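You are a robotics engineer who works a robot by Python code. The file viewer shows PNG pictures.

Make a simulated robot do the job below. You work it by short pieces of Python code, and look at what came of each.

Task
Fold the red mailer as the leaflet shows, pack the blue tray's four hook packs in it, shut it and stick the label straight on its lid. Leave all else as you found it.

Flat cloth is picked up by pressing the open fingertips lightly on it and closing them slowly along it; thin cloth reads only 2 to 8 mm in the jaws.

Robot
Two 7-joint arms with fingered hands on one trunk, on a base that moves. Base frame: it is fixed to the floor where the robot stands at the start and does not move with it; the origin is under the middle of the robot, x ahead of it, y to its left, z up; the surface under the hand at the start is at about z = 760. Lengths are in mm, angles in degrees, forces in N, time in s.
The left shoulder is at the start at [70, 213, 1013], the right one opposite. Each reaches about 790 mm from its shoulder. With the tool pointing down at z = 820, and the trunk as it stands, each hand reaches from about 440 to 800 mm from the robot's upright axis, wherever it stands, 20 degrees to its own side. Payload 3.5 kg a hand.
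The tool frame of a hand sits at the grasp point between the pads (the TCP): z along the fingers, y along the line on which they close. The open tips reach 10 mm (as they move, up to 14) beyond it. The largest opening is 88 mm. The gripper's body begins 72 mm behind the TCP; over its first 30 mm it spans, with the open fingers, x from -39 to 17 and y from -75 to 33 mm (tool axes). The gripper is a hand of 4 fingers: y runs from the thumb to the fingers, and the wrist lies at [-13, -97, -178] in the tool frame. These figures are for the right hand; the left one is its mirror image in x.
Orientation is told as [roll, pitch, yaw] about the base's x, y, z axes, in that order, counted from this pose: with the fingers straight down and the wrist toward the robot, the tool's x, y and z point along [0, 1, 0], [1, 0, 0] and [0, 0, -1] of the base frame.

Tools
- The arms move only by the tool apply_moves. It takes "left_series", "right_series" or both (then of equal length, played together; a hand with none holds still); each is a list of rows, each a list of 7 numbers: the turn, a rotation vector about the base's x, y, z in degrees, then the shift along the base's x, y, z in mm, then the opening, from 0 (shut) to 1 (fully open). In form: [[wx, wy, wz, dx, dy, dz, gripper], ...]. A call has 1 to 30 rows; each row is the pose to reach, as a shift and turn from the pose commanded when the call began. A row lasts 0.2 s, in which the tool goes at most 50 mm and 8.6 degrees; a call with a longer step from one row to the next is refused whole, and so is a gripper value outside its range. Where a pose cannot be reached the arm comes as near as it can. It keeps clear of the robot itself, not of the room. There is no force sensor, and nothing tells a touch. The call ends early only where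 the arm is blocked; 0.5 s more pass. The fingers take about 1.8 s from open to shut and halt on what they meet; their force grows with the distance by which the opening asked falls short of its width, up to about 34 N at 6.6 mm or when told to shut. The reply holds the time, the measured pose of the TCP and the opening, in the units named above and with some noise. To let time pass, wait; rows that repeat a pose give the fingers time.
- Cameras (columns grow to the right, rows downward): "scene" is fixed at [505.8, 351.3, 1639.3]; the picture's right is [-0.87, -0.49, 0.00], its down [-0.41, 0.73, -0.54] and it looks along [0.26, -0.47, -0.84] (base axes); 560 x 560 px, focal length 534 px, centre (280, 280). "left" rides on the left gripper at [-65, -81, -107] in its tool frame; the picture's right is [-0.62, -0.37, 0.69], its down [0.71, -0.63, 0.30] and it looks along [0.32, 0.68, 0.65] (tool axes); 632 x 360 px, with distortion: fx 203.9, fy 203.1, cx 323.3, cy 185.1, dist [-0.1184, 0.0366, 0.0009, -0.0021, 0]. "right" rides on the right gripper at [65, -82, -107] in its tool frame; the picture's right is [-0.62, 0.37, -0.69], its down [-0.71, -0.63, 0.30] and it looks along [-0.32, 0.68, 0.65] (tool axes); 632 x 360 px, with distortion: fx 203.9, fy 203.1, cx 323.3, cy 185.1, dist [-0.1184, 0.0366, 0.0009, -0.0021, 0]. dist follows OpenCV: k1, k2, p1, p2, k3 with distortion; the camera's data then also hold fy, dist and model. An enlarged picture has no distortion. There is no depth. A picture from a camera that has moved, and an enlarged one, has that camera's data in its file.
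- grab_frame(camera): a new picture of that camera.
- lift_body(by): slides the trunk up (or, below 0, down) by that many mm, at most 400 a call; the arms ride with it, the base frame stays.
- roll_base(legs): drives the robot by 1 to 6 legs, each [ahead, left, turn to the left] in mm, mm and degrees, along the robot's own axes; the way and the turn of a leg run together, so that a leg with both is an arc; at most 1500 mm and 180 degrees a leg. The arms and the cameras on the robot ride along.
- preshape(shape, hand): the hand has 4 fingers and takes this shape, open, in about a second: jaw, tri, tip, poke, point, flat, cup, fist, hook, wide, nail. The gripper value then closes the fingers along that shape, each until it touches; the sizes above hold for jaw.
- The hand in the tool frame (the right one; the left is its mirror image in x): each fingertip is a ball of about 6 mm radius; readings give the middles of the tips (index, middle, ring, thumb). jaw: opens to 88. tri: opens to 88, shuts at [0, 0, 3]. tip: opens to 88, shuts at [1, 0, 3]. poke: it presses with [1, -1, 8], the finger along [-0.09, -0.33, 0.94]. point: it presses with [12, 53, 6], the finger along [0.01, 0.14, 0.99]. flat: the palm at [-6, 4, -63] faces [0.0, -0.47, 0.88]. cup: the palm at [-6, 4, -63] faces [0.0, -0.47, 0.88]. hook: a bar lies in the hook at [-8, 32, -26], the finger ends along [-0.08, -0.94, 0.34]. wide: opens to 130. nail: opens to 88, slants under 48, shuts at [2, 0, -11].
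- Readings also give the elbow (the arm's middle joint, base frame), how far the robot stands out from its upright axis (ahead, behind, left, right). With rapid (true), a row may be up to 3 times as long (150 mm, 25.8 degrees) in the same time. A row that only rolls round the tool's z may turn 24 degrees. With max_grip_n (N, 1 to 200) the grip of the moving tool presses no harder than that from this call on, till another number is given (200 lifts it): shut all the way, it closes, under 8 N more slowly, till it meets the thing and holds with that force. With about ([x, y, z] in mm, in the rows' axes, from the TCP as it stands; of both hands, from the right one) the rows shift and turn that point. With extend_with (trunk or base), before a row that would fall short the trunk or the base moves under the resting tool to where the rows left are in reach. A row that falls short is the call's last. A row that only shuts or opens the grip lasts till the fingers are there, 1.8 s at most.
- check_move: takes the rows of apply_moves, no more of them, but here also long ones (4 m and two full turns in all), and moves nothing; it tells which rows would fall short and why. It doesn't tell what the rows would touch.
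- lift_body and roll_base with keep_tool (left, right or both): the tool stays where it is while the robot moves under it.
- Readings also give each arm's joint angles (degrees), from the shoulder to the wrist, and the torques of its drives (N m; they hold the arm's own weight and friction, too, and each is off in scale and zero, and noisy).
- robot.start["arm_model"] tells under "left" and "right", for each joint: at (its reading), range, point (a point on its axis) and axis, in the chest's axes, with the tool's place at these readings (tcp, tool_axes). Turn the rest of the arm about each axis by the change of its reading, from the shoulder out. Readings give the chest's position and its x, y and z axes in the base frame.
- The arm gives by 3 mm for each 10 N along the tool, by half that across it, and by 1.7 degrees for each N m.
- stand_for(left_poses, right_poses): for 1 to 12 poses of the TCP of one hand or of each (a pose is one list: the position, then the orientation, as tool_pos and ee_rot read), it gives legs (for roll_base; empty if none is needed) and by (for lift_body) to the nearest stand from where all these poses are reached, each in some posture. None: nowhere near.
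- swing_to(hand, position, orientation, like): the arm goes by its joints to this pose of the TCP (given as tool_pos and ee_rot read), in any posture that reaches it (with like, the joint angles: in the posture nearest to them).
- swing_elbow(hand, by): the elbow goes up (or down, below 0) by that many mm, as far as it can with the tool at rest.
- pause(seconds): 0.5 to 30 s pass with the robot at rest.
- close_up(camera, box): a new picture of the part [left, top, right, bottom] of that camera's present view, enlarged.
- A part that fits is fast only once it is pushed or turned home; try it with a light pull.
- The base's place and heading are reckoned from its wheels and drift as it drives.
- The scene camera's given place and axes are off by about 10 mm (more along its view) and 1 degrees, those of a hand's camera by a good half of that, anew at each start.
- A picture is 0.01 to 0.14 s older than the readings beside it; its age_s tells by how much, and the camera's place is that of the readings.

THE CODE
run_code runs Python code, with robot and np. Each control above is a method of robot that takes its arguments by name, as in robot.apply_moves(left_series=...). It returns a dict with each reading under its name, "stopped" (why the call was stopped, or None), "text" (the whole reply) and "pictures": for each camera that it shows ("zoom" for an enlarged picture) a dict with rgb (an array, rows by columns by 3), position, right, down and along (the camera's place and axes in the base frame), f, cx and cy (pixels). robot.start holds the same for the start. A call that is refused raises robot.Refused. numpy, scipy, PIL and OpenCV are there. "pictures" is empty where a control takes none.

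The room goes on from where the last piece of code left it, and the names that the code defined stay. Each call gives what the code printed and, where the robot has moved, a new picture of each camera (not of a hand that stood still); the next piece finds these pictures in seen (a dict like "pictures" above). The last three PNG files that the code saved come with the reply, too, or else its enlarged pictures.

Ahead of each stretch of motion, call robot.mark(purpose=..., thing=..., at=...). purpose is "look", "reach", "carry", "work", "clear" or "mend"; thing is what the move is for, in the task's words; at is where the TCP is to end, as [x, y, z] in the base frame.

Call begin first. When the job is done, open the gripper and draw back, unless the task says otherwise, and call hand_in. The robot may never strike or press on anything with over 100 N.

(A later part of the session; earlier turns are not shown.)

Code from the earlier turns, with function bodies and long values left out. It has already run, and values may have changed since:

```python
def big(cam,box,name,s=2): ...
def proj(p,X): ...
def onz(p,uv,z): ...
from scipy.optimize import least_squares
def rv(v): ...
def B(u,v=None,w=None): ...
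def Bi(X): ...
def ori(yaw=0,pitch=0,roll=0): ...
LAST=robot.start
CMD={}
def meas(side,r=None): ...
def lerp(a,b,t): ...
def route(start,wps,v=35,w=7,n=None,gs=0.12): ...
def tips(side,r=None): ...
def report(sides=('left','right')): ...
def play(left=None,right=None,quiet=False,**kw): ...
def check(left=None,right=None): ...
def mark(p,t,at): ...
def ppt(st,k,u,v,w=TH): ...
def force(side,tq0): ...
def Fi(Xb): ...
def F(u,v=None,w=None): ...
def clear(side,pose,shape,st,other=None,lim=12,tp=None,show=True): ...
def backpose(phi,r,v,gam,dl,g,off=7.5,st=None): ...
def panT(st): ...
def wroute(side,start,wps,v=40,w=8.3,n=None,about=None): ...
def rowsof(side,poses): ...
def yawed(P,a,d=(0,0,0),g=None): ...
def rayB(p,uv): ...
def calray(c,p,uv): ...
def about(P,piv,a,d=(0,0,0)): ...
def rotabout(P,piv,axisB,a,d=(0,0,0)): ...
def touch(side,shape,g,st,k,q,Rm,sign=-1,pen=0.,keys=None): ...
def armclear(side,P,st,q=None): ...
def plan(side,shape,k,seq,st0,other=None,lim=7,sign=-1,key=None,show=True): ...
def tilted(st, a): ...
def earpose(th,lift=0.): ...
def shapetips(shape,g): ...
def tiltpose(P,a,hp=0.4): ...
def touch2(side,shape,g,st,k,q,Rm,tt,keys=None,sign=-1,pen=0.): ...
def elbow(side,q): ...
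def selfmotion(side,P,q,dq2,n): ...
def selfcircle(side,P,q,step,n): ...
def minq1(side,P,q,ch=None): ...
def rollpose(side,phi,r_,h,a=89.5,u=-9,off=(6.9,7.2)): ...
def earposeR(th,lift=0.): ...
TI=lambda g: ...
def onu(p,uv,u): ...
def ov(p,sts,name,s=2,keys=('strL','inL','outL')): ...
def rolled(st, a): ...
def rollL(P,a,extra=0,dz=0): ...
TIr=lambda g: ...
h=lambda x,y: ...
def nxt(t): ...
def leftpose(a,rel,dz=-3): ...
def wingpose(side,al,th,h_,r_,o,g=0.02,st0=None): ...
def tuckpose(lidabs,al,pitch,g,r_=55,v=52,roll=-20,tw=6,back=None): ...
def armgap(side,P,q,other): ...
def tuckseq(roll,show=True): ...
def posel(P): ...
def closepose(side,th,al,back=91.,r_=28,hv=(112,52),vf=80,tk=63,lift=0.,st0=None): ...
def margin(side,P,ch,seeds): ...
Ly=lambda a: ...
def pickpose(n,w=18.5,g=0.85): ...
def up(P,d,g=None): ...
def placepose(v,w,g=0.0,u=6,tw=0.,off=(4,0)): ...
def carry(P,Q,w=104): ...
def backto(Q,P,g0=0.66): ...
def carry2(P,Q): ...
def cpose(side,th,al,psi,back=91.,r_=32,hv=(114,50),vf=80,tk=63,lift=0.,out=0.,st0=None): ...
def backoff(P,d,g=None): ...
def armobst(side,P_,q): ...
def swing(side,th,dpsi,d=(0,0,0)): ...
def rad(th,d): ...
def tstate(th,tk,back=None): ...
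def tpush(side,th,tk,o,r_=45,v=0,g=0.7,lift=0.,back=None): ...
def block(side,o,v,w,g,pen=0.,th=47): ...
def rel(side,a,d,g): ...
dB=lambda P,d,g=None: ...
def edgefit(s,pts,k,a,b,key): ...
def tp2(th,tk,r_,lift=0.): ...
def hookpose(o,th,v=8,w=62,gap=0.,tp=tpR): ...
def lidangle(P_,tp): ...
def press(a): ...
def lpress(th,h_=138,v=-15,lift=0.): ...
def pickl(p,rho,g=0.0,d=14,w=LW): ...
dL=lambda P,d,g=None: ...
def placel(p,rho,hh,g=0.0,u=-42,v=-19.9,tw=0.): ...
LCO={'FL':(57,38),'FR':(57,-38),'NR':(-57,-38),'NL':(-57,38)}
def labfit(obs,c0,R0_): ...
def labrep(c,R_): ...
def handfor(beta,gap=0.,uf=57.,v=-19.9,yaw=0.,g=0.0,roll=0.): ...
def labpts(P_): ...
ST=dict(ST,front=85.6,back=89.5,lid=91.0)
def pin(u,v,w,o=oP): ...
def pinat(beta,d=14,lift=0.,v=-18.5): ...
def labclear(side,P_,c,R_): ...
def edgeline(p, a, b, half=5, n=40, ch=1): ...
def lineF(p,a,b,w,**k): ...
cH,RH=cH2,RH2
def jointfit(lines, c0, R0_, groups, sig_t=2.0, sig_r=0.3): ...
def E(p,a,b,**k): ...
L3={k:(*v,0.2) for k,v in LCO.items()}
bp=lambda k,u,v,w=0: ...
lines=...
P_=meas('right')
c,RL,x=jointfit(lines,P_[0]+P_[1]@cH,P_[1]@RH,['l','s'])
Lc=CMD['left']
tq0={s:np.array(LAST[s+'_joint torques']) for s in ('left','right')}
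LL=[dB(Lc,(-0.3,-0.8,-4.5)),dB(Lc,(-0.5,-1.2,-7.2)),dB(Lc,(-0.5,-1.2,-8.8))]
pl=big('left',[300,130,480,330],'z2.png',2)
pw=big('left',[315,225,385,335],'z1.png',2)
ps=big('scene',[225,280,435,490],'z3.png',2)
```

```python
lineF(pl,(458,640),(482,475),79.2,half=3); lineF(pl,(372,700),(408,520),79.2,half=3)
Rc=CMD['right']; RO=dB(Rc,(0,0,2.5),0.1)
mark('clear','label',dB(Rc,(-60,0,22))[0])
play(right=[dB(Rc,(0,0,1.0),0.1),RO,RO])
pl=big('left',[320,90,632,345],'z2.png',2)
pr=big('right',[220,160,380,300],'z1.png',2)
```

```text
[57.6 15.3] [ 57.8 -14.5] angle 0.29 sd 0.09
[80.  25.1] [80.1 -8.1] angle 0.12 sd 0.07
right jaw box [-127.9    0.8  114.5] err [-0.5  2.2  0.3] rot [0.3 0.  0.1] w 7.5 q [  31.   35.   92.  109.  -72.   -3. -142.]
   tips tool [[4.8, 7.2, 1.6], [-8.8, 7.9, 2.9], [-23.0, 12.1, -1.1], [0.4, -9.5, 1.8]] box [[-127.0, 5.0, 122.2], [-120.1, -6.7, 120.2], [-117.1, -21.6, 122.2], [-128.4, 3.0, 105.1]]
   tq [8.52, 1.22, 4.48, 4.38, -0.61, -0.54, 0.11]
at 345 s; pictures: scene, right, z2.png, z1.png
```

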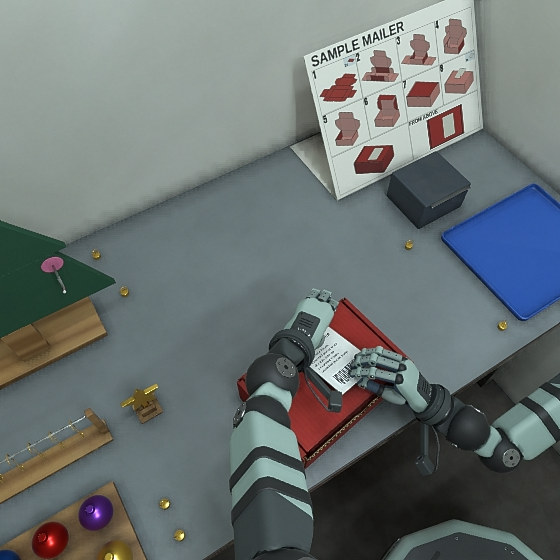

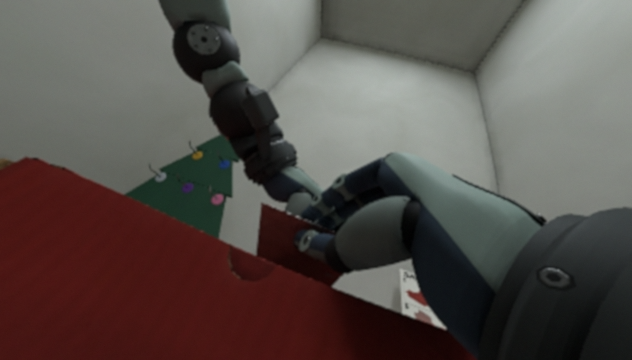

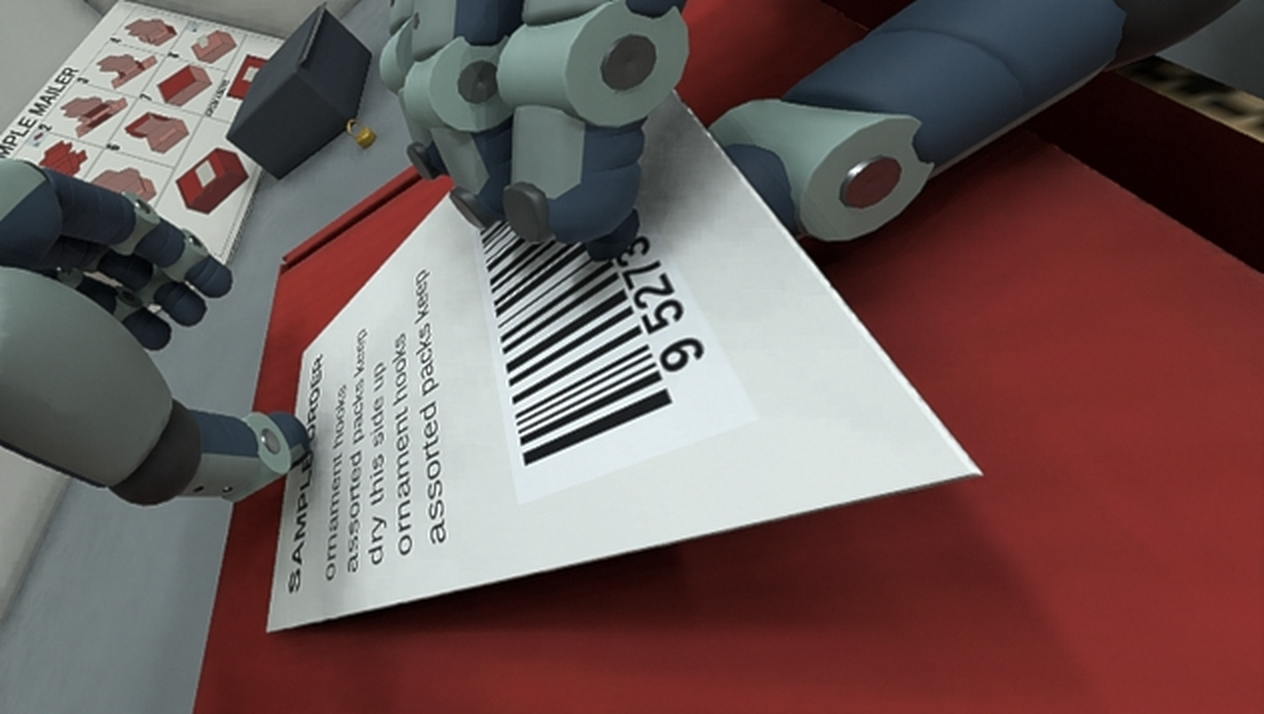

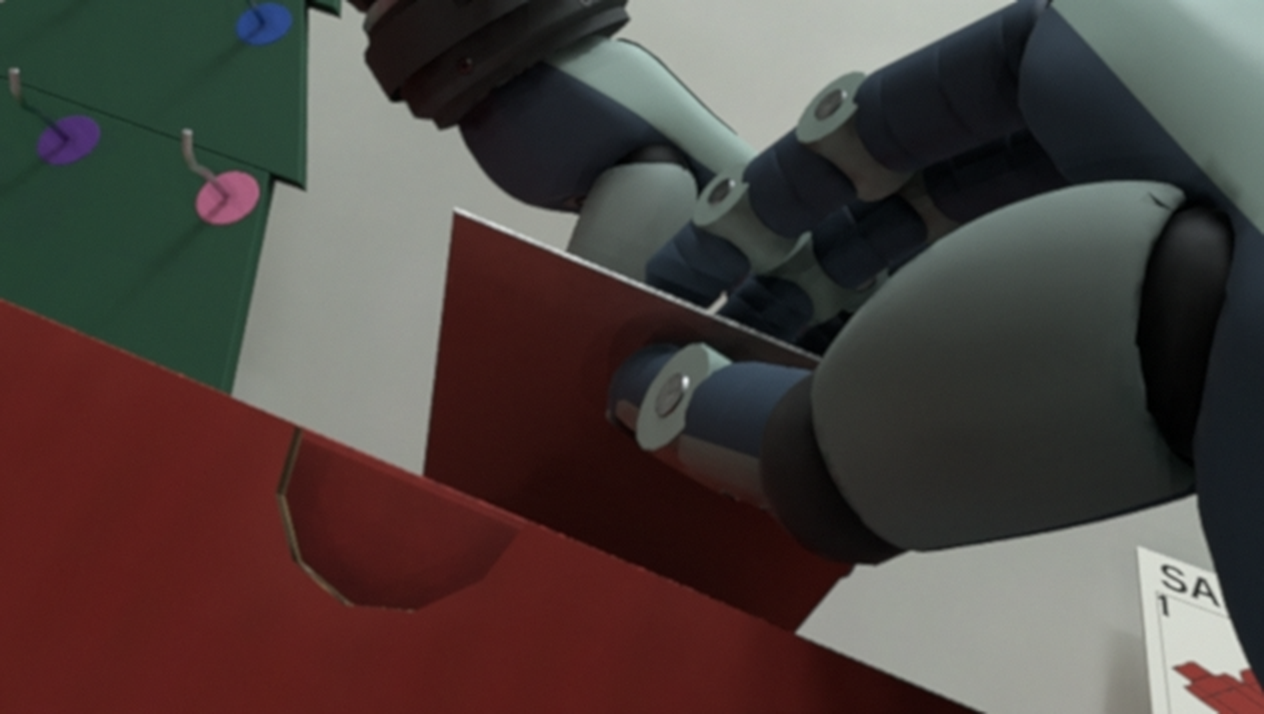

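```python
sl=np.array([-np.cos(np.radians(15)),0,np.sin(np.radians(15))])
RR=[dB(RO,sl*d) for d in (4,10,17,25,35,48)]
for P_ in RR: clear('right',P_,'jaw',ST,lim=10,other=(CMD['left'],'jaw'))
check(right=RR)
play(right=RR)
pl=big('left',[320,130,632,360],'z2.png',2)
ps=big('scene',[225,280,435,490],'z3.png',2)
```

```text
right front:tmeta 5 | lid:tmeta 7,tprox 7 | tuck:tmeta 7,tprox 8
    right front:tmeta 7,tprox 9 | lid:tprox 9 | tuck:tprox 9
    right 
    right 
    right 
    right 
every row is in reach
right fingertips at the last pose, as now bent (base frame): [[535.0, 50.0, 897.0], [539.0, 36.0, 895.0], [539.0, 21.0, 897.0], [533.0, 48.0, 879.0]]
right jaw box [-174.7    6.   127.6] err [-1.2  2.   1. ] rot [ 0.2  0.  -0. ] w 7.7 q [  24.   37.   94.  120.  -72.   -6. -153.]
   tips tool [[4.5, 9.1, 3.5], [-9.1, 10.0, 2.8], [-23.2, 10.4, 0.0], [0.6, -10.4, 3.0]] box [[-171.6, 10.6, 136.9], [-166.5, -2.0, 135.3], [-163.2, -15.9, 133.4], [-174.4, 9.0, 117.2]]
   tq [6.98, 0.94, 3.57, 4.43, -0.4, -0.57, 0.17]
at 347 s; pictures: scene, right, z2.png, z3.png
```

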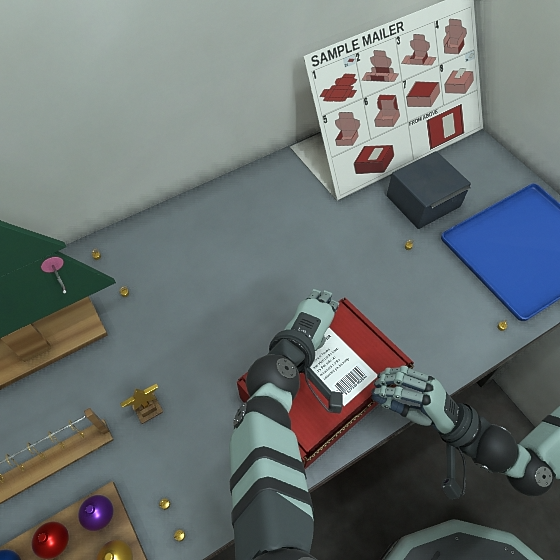

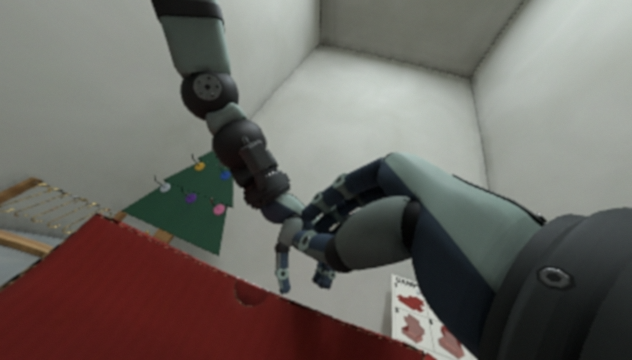

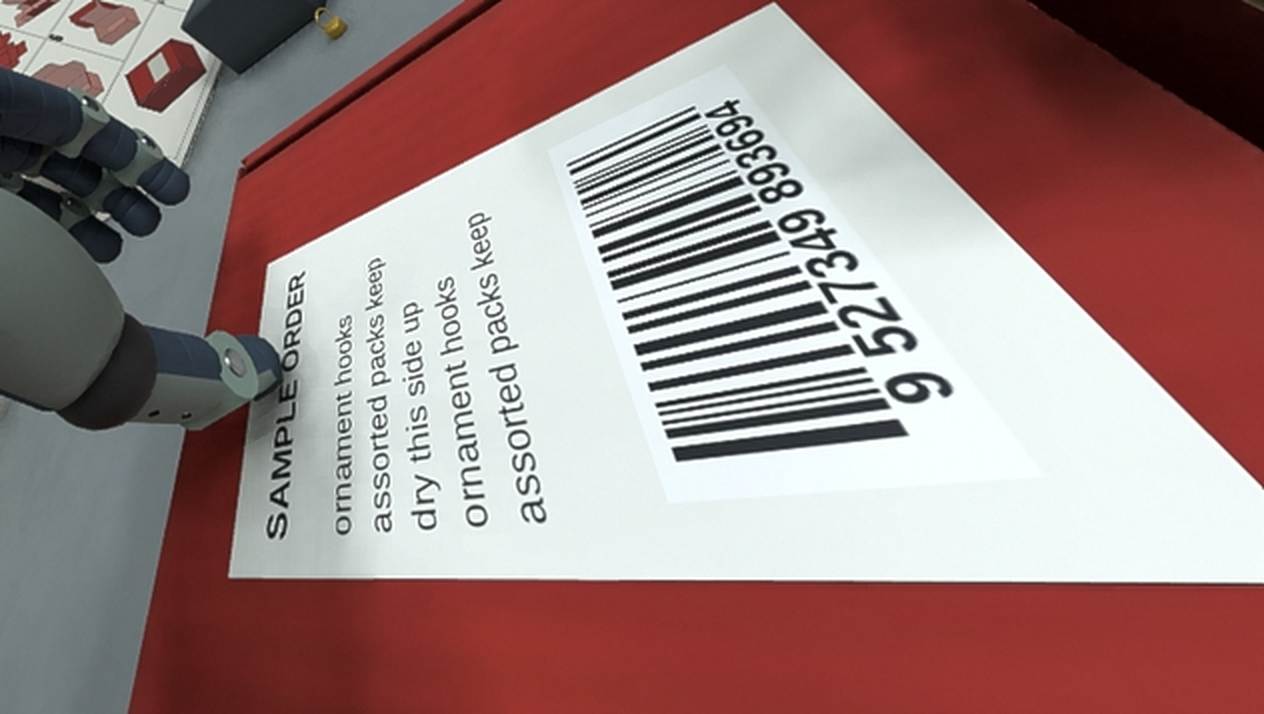

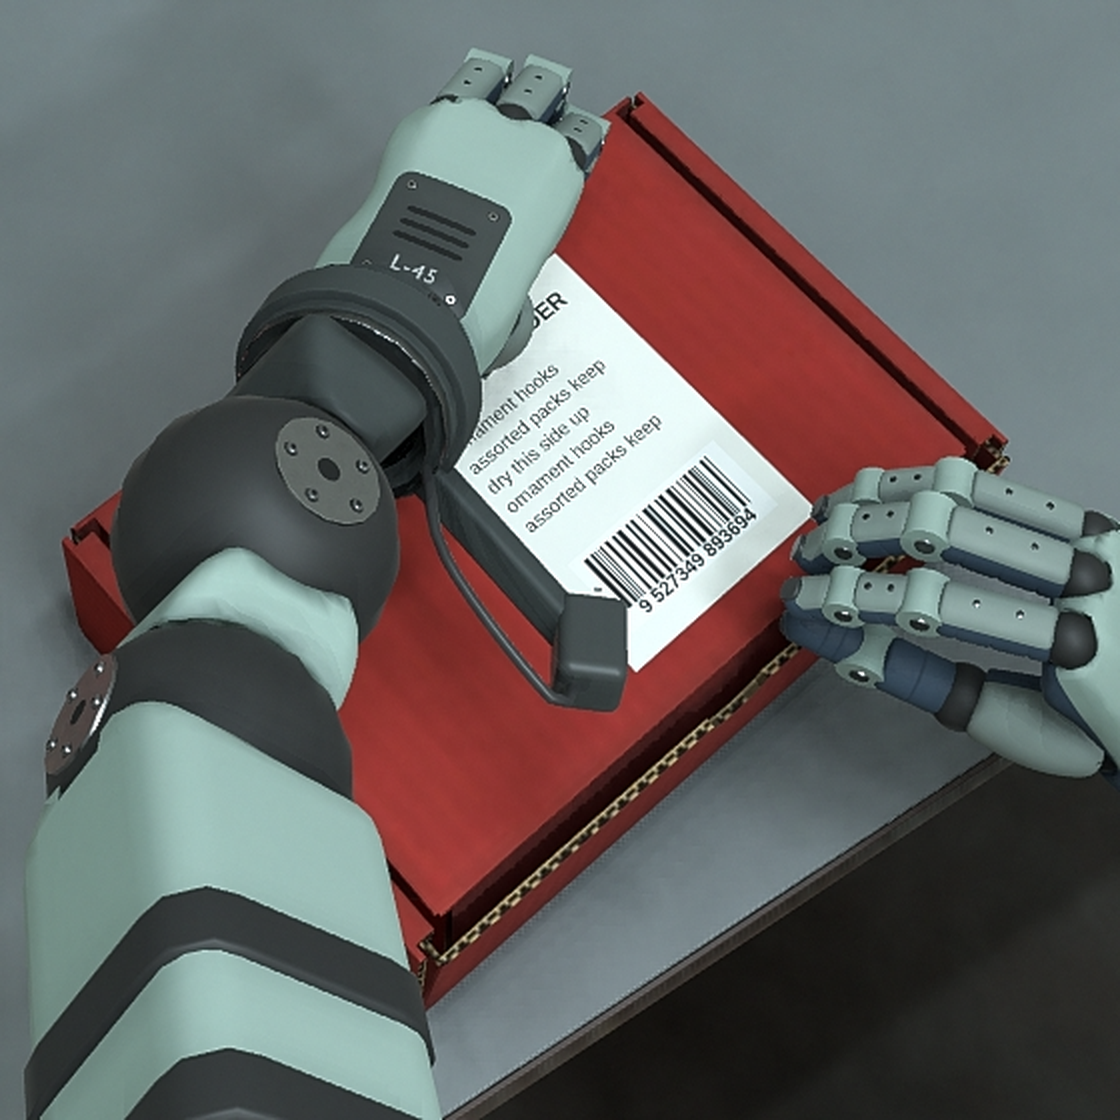

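```python
print('scene'); lineF(ps,(565,264),(800,500),80,half=3); lineF(ps,(645,662),(795,531),80,half=3); lineF(ps,(652,103),(985,420),80.5,half=3); lineF(ps,(460,897),(770,629),79,ch=0,half=3)
print('left'); lineF(pl,(260,578),(1240,583),78.6,half=3); lineF(pl,(285,255),(760,10),78.6,half=3); lineF(pl,(790,16),(1250,477),78.0,half=3); lineF(pl,(231,565),(248,410),79,half=3); lineF(pl,(131,700),(183,440),79.2,half=3)
report(['left'])
pw=big('left',[315,225,385,335],'z1.png',2)
```

```text
scene
[ 51.  -57.9] [-51.5 -59.2] angle 0.69 sd 0.06
[-58.3  12.3] [-57.5 -49.4] angle 0.71 sd 0.07
[  75.1 -118.4] [ -69.7 -118.8] angle 0.15 sd 0.07
[-73.2  97.6] [-72.8 -22.7] angle 0.16 sd 0.14
left
[45.5 19.3] [-55.3  18.1] angle 0.71 sd 0.12
[ 48.5 -56.8] [-56.9 -58.2] angle 0.76 sd 0.07
[-58.8 -54.4] [-59.6  11.2] angle 0.70 sd 0.08
[54.2 17.4] [ 54.6 -13.9] angle 0.70 sd 0.08
[79.1 40.6] [ 79.2 -10.3] angle 0.04 sd 0.08
left jaw box [-36.3 -33.4 103.9] err [-0.3  1.4  1. ] rot [-0.1 -0.1 -0.3] w 45.2 q [107.   9.  41.  74. -18. -15. -67.]
   tips tool [[-5.3, 27.8, 1.7], [9.4, 28.1, 2.8], [23.0, 29.1, -0.3], [-0.4, -28.7, 3.0]] box [[-33.3, -59.6, 114.2], [-19.1, -55.8, 113.3], [-6.3, -51.2, 116.6], [-44.3, -10.0, 89.1]]
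   tq [10.9, 0.52, 5.72, -2.06, -1.46, 0.09, 0.13]
at 347 s; pictures: z1.png
```

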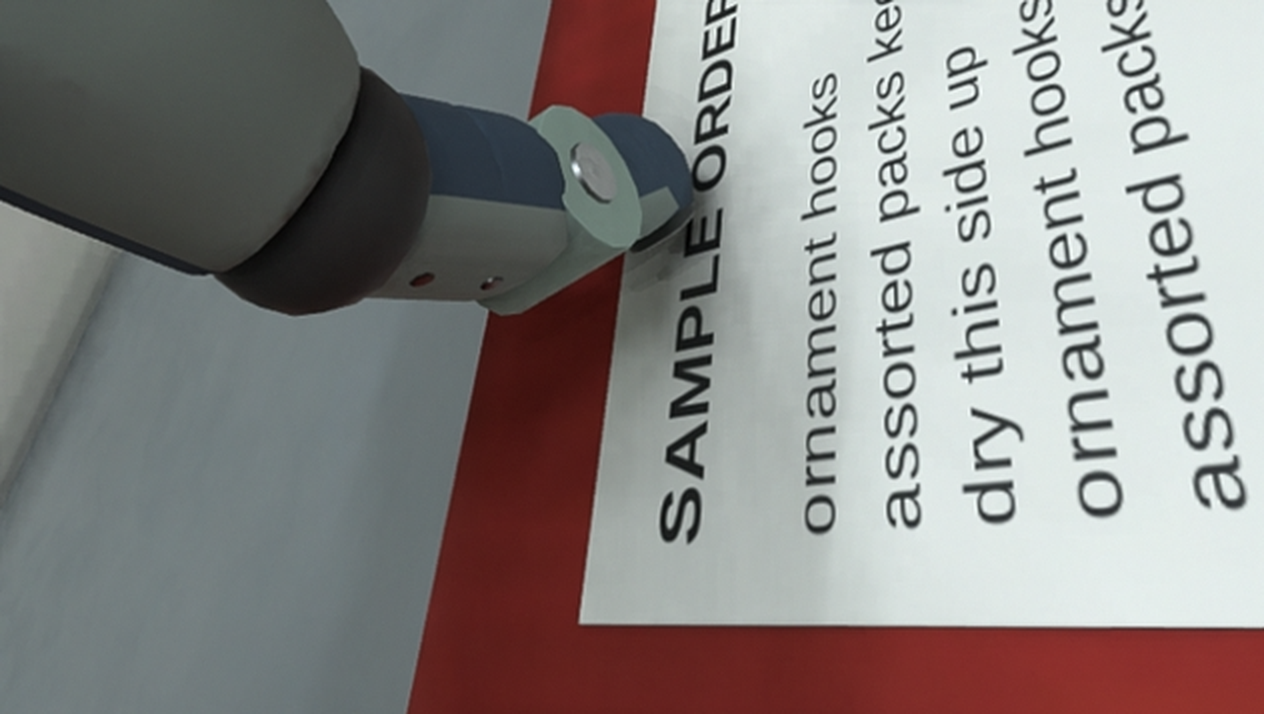

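```python
Lc=CMD['left']; tq0={s:np.array(LAST[s+'_joint torques']) for s in ('left','right')}
LL=[dB(Lc,(0,0,-2)),dB(Lc,(0,0,-4)),dB(Lc,(0,0,-4))]
mark('work','label',LL[-1][0])
play(left=LL)
pl=big('left',[320,130,632,360],'z2.png',2)
pw=big('left',[315,225,385,335],'z1.png',2)
print(force('left',tq0['left']).round(1))
```

```text
left jaw box [-35.3 -31.6 101.5] err [0.7 3.1 2.6] rot [-0.   0.  -0.3] w 44.3 q [106.   9.  41.  74. -18. -15. -67.]
   tips tool [[-5.3, 27.8, 1.7], [9.4, 28.1, 2.8], [23.0, 29.1, -0.3], [-1.6, -27.8, 2.0]] box [[-32.3, -57.9, 111.8], [-18.1, -54.0, 110.9], [-5.3, -49.4, 114.1], [-44.3, -8.9, 88.0]]
   tq [10.31, -0.14, 4.68, -2.02, -0.96, 0.21, 0.07]
[ 1.5 -0.9 -2.8]
at 348 s; pictures: scene, left, z2.png, z1.png
```

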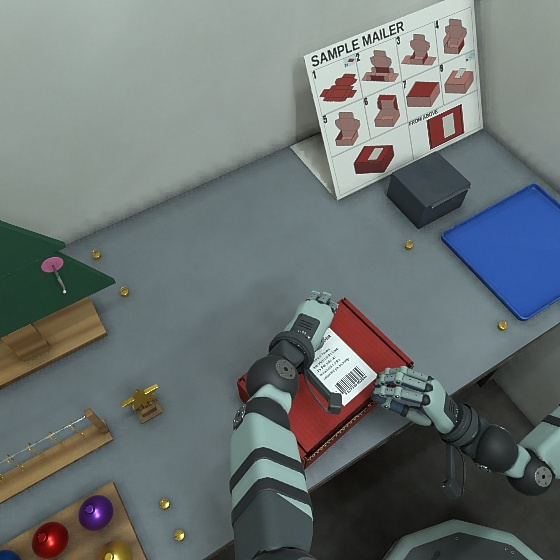

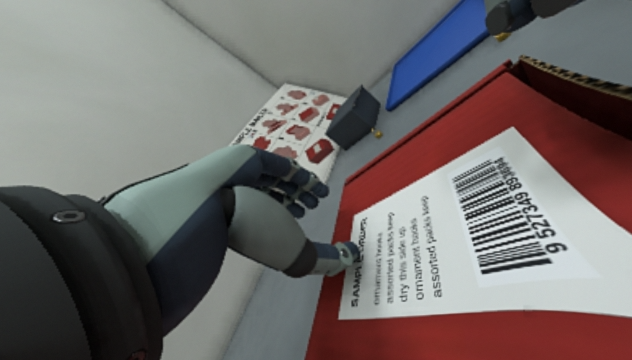

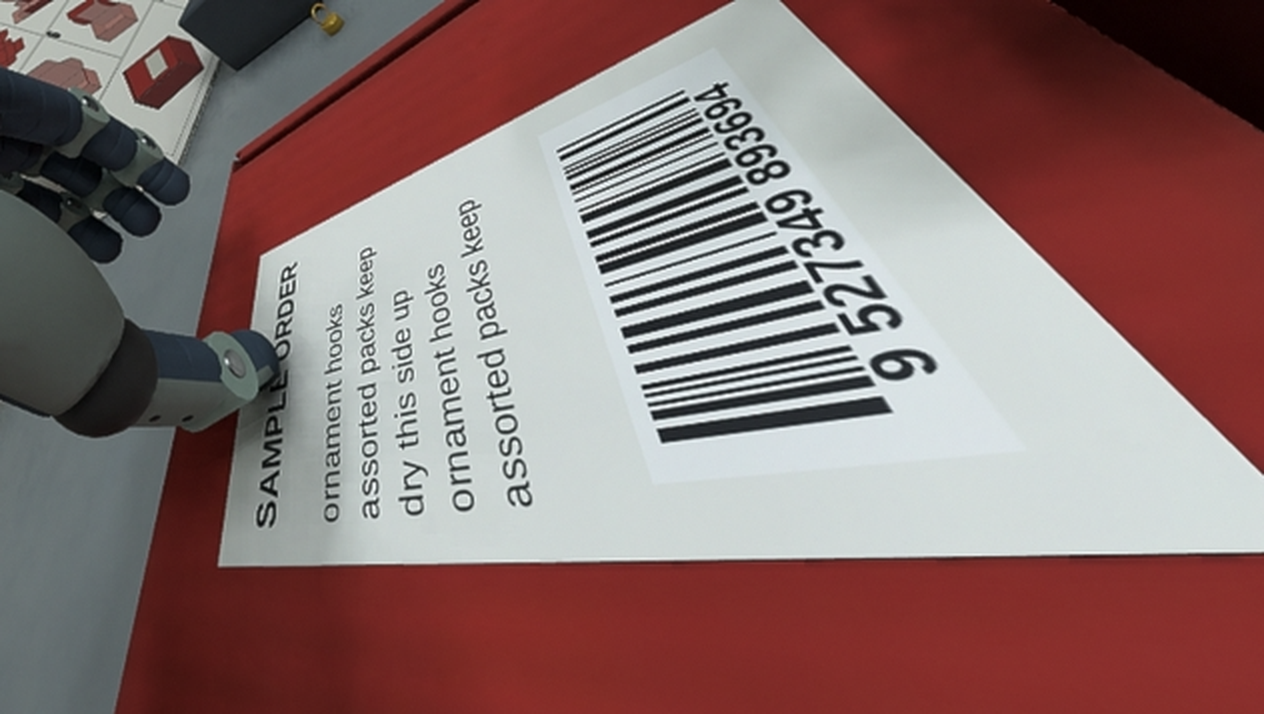

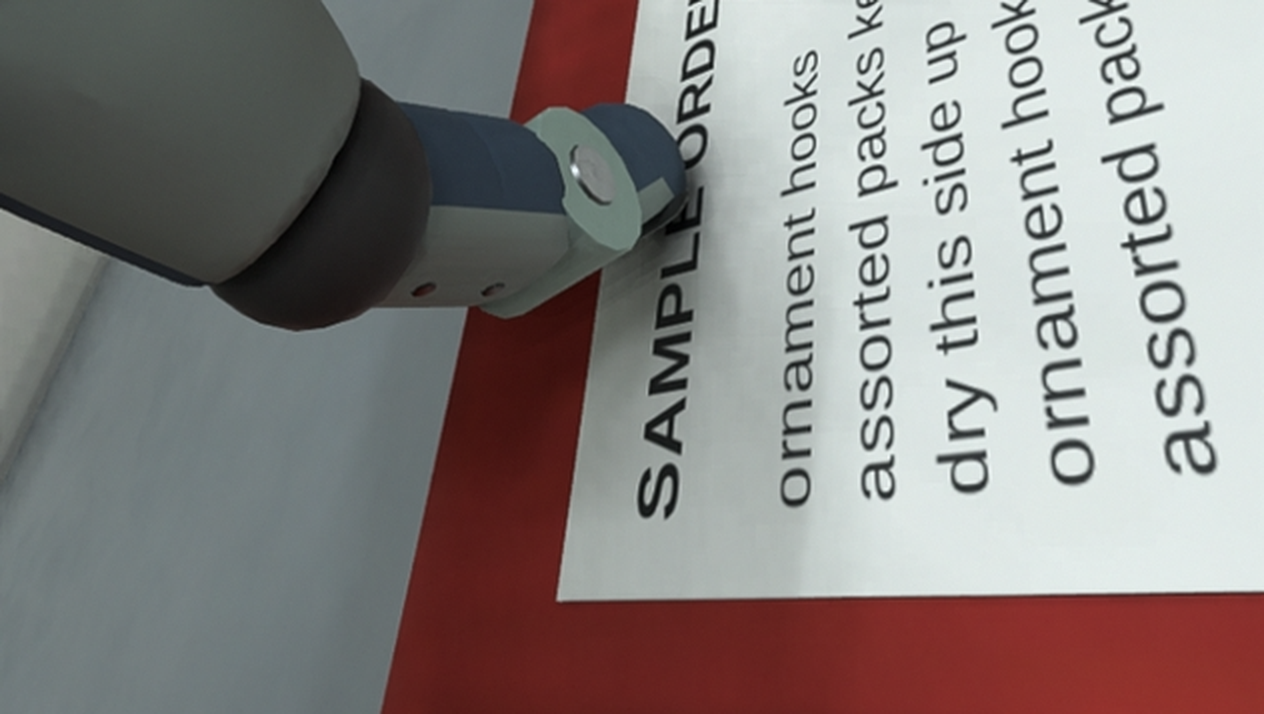

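```python
Rc=CMD['right']; RE=(B(-135,-250,215),lerp(Rc,(Rc[0],ori(10,-45,15),0),1.0)[1],1.0)
RR=route('right',[dB(Rc,(0,-30,32),0.25),(B(-160,-130,190),lerp(Rc,RE,0.5)[1],0.6),RE],v=36,gs=0.13)
L0=dB(CMD['left'],(0,0,4))   # about 1 mm over the label
def at(u,dw,dv=0): return dB(L0,(u-44,dv,dw-0.01*(44-u)))
LL=[at(44,2),at(38,5),at(22,6),at(6,5),at(-2,2),at(-2,-2),at(-2,-5),at(-2,-7.5),at(-2,-7.5),at(-2,-7.5)]
print(len(RR),len(LL))
for i,P_ in enumerate(RR): clear('right',P_,'jaw',ST,lim=35,other=(LL[min(i,len(LL)-1)],'jaw'))
check(left=LL,right=RR)
mark('work','label',LL[-1][0])
play(left=LL,right=RR)
pl=big('left',[300,130,632,360],'z2.png',2)
ps=big('scene',[225,280,435,490],'z3.png',2)
print(force('left',tq0['left']).round(1))
```

```text
8 10
    right 
    right 
    right 
    right 
    right 
    right 
    right 
    right 
every row is in reach
left fingertips at the last pose, as now bent (base frame): [[613.0, -34.0, 868.0], [627.0, -33.0, 868.0], [640.0, -31.0, 871.0], [612.0, 17.0, 845.0]]
right fingertips at the last pose, as now bent (base frame): [[523.0, -205.0, 984.0], [525.0, -219.0, 981.0], [525.0, -233.0, 981.0], [509.0, -210.0, 968.0]]
left jaw box [-81.7 -28.7  98.9] err [0.1 0.7 3.9] rot [ 0.1 -0.2 -0.2] w 44.3 q [110.  13.  40.  89. -17.  -6. -71.]
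   tips tool [[-5.3, 27.8, 1.7], [9.4, 28.1, 2.8], [23.0, 29.1, -0.3], [0.1, -28.5, 2.3]] box [[-78.7, -55.0, 109.1], [-64.5, -51.1, 108.3], [-51.7, -46.5, 111.6], [-89.2, -5.1, 84.8]]
   tq [9.33, -0.08, 4.79, -0.91, -0.85, 0.02, 0.06]
right jaw box [-136.2 -249.8  216.1] err [-1.2  0.2  1.1] rot [0.3 0.1 0.1] w 78.8 q [ 53. 102. 111. 129. -10.   5. -82.]
   tips tool [[5.8, 44.7, 4.2], [-9.3, 45.9, 4.0], [-22.6, 47.2, -0.1], [0.1, -46.0, 1.7]] box [[-104.4, -237.5, 246.0], [-98.5, -251.3, 244.1], [-95.5, -264.9, 245.3], [-167.2, -254.5, 182.5]]
   tq [5.15, 6.78, 6.55, 0.67, -1.46, 0.07, 0.13]
[ 0.5 -1.7 -4. ]
at 351 s; pictures: scene, right, left, z2.png, z3.png
```

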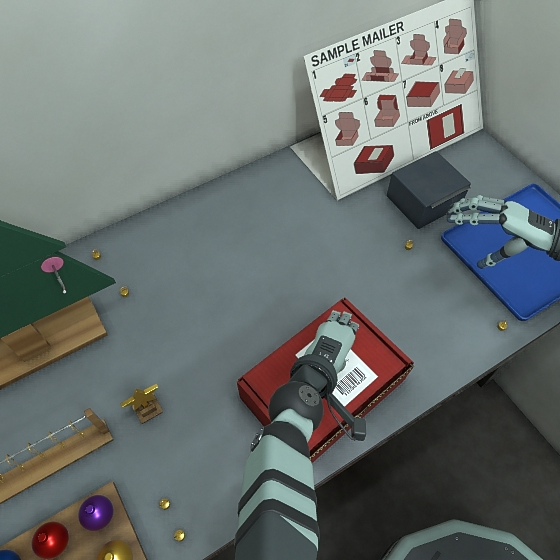

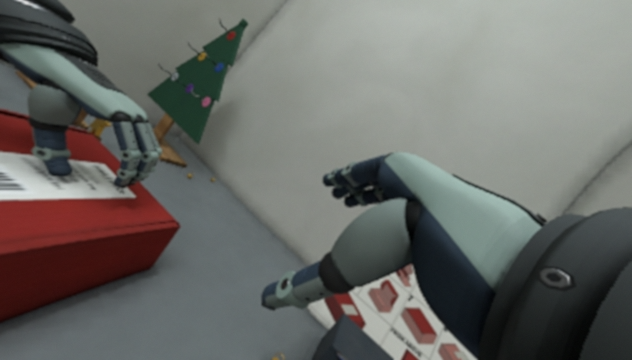

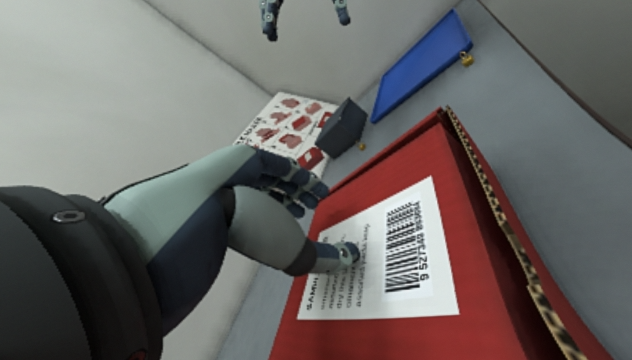

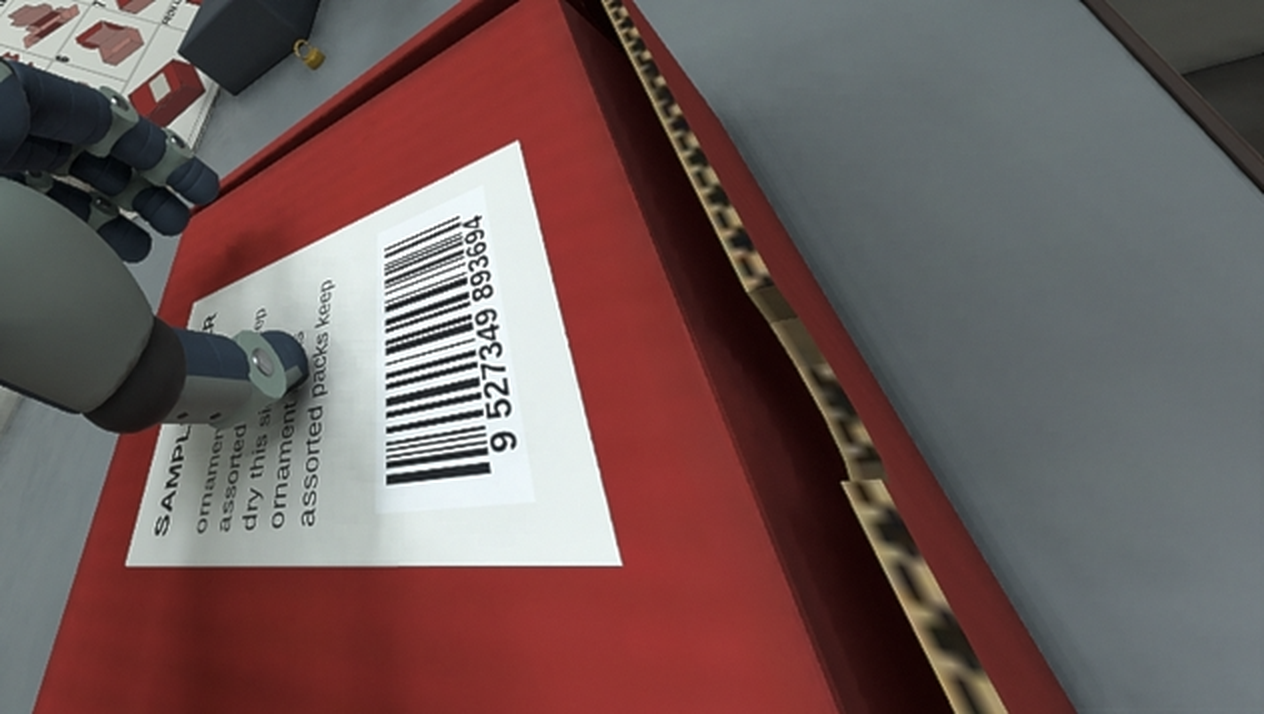

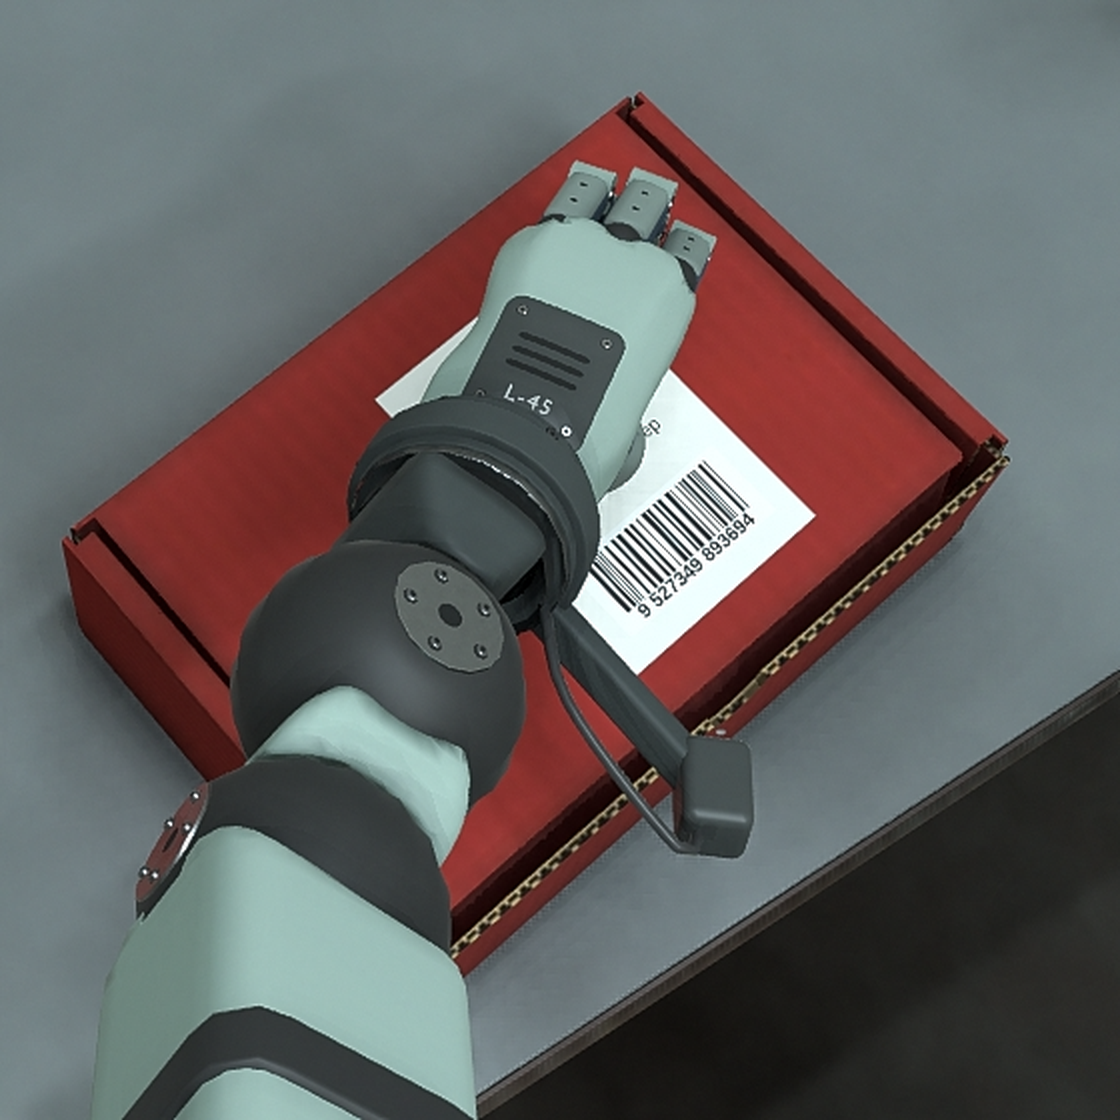

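```python
obs=[(ps,'lid',(310.3,-106.3,0),h(963,455)),(ps,'outL',(79.7,196.3,0),h(63,543)),(ps,'outR',(79.7,-196.3,0),h(641,92)),(ps,'front',(-156.6,-114.5,.75),h(1009,459))]
pq=big('left',[380,90,480,180],'z1.png',2)
pr=big('right',[0,90,200,300],'z2.png',2)
for th in (90,91,92,93):
    s=tstate(th,87,back=89.5); print(th,Fi(ppt(s,'tuck',383,0,.75)).round(1),Fi(ppt(dict(s),'wingL',279,175.4,.75)).round(1),(proj(pq,B(ppt(s,'lid',310.3,-106.3,0)))*2).round(),(proj(ps,B(ppt(s,'lid',310.3,-106.3,0)))*2).round())
print((proj(pq,B(ppt(ST,'strR',-76,-202.7,0)))*2).round())
```

```text
90 [-77.9   0.    6.6] [-42.8 109.3  10.2] [644. 248.] [968. 455.]
91 [-76.6  -0.    3.9] [-41.6 109.3   8.1] [661. 266.] [966. 459.]
92 [-75.3   0.    1.2] [-40.3 109.3   6. ] [677. 283.] [964. 462.]
93 [-73.9   0.   -1.5] [-39.  109.3   3.9] [692. 301.] [962. 465.]
[654. 213.]
at 351 s; pictures: z1.png, z2.png
```

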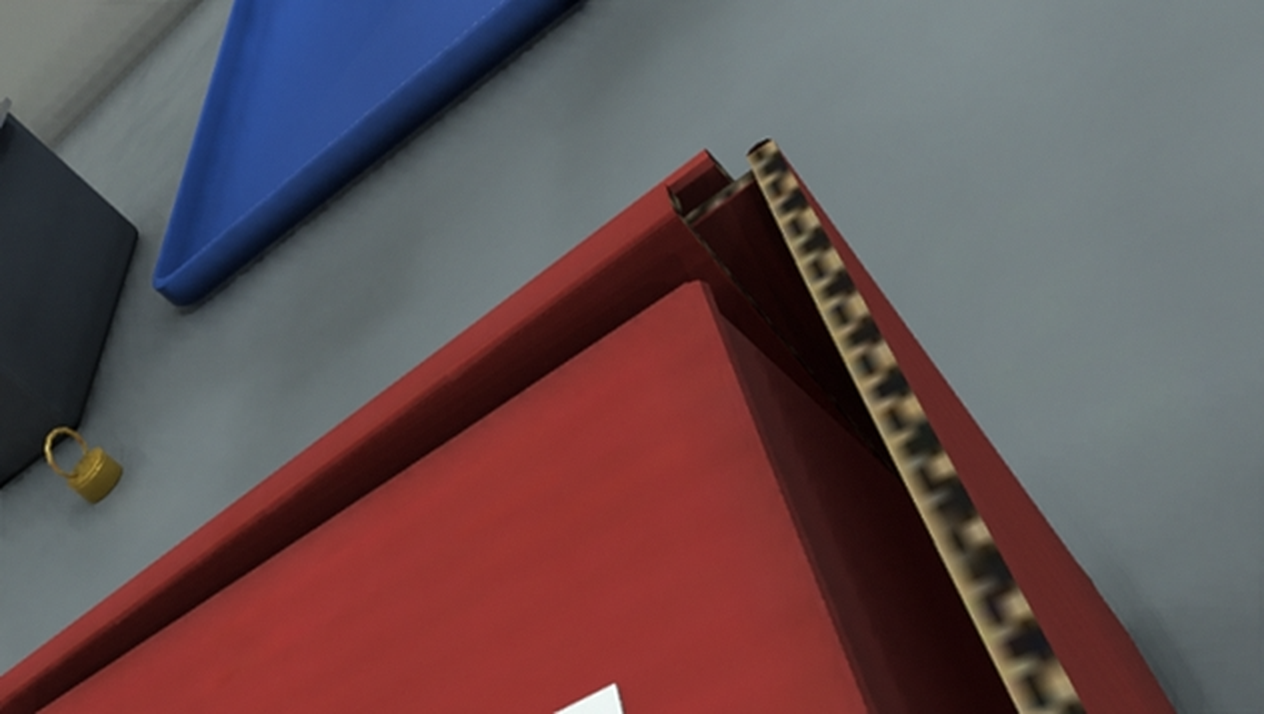

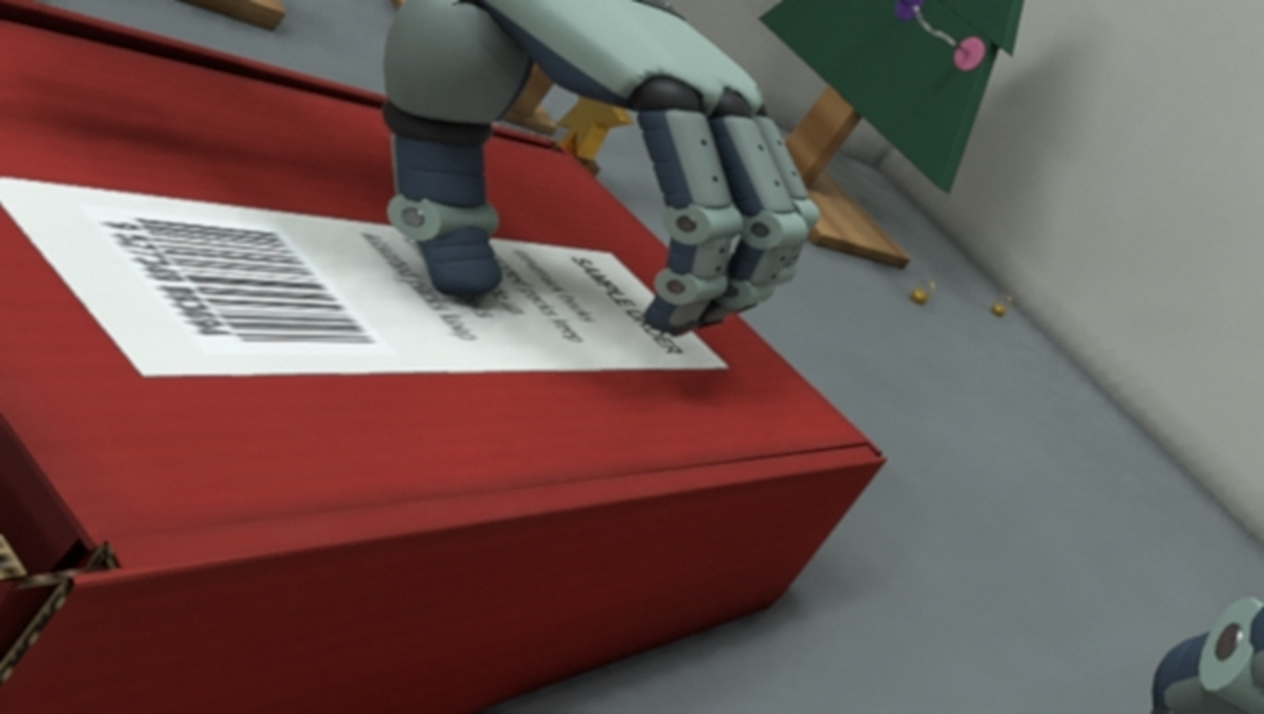

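```python
ps0=ps
LL=[at(-2,-9),at(-2,-10.3),at(-2,-10.3),at(-2,-10.3)]
play(left=LL); print(force('left',tq0['left']).round(1))
LL=[at(0.5,-9),at(3,-8)]
play(left=LL); print(force('left',tq0['left']).round(1))
ps=big('scene',[225,280,435,490],'z3.png',2)
pl=big('left',[300,130,632,360],'z2.png',2)
for p in (ps0,ps):
    lineF(p,(650,665),(805,526),77,half=4); lineF(p,(690,395),(800,503),77,half=4); lineF(p,(100,517),(600,120),80,half=4); lineF(p,(652,103),(985,420),80.5,half=4); print()
```

```text
left jaw box [-82.6 -27.3 100.1] err [-0.9  2.1  7.9] rot [ 0.2 -0.1 -0.1] w 43.8 q [110.  13.  40.  89. -17.  -6. -71.]
   tips tool [[-5.3, 27.8, 1.7], [9.4, 28.1, 2.8], [23.0, 29.1, -0.3], [0.2, -28.0, 3.9]] box [[-79.6, -53.6, 110.3], [-65.4, -49.7, 109.5], [-52.6, -45.1, 112.7], [-89.8, -4.7, 84.8]]
   tq [8.01, -0.9, 2.69, -1.06, 0.5, -0.05, -0.02]
[ 1.7 -1.  -9.3]
left jaw box [-77.9 -29.1  99. ] err [-1.1  0.9  4.5] rot [ 0.2  0.1 -0.1] w 45.0 q [110.  13.  40.  87. -17.  -7. -70.]
   tips tool [[-5.3, 27.8, 1.7], [9.4, 28.1, 2.8], [23.0, 29.1, -0.3], [-2.3, -29.1, 3.3]] box [[-74.8, -55.4, 109.2], [-60.6, -51.5, 108.3], [-47.8, -46.9, 111.5], [-87.9, -6.0, 83.8]]
   tq [8.93, 0.52, 3.26, -1.58, -0.25, 0.44, -0.08]
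[ 3.1 -1.2 -6.2]
[-58.5  10.9] [-57.7 -53.9] angle 0.71 sd 0.09
[ -5.3 -58.7] [-51.7 -58.7] angle 0.03 sd 0.03
[ 81.5 105.1] [  82.2 -101.6] angle 0.19 sd 0.11
[  75.1 -118.4] [ -69.7 -118.8] angle 0.14 sd 0.07

[-58.4  10.9] [-57.6 -53.9] angle 0.71 sd 0.09
[ -5.3 -58.7] [-51.7 -58.7] angle 0.03 sd 0.03
[ 81.5 105.1] [  82.  -101.6] angle 0.14 sd 0.49
[  75.1 -118.4] [ -69.7 -118.8] angle 0.15 sd 0.07
at 352 s; pictures: scene, left, z3.png, z2.png
```

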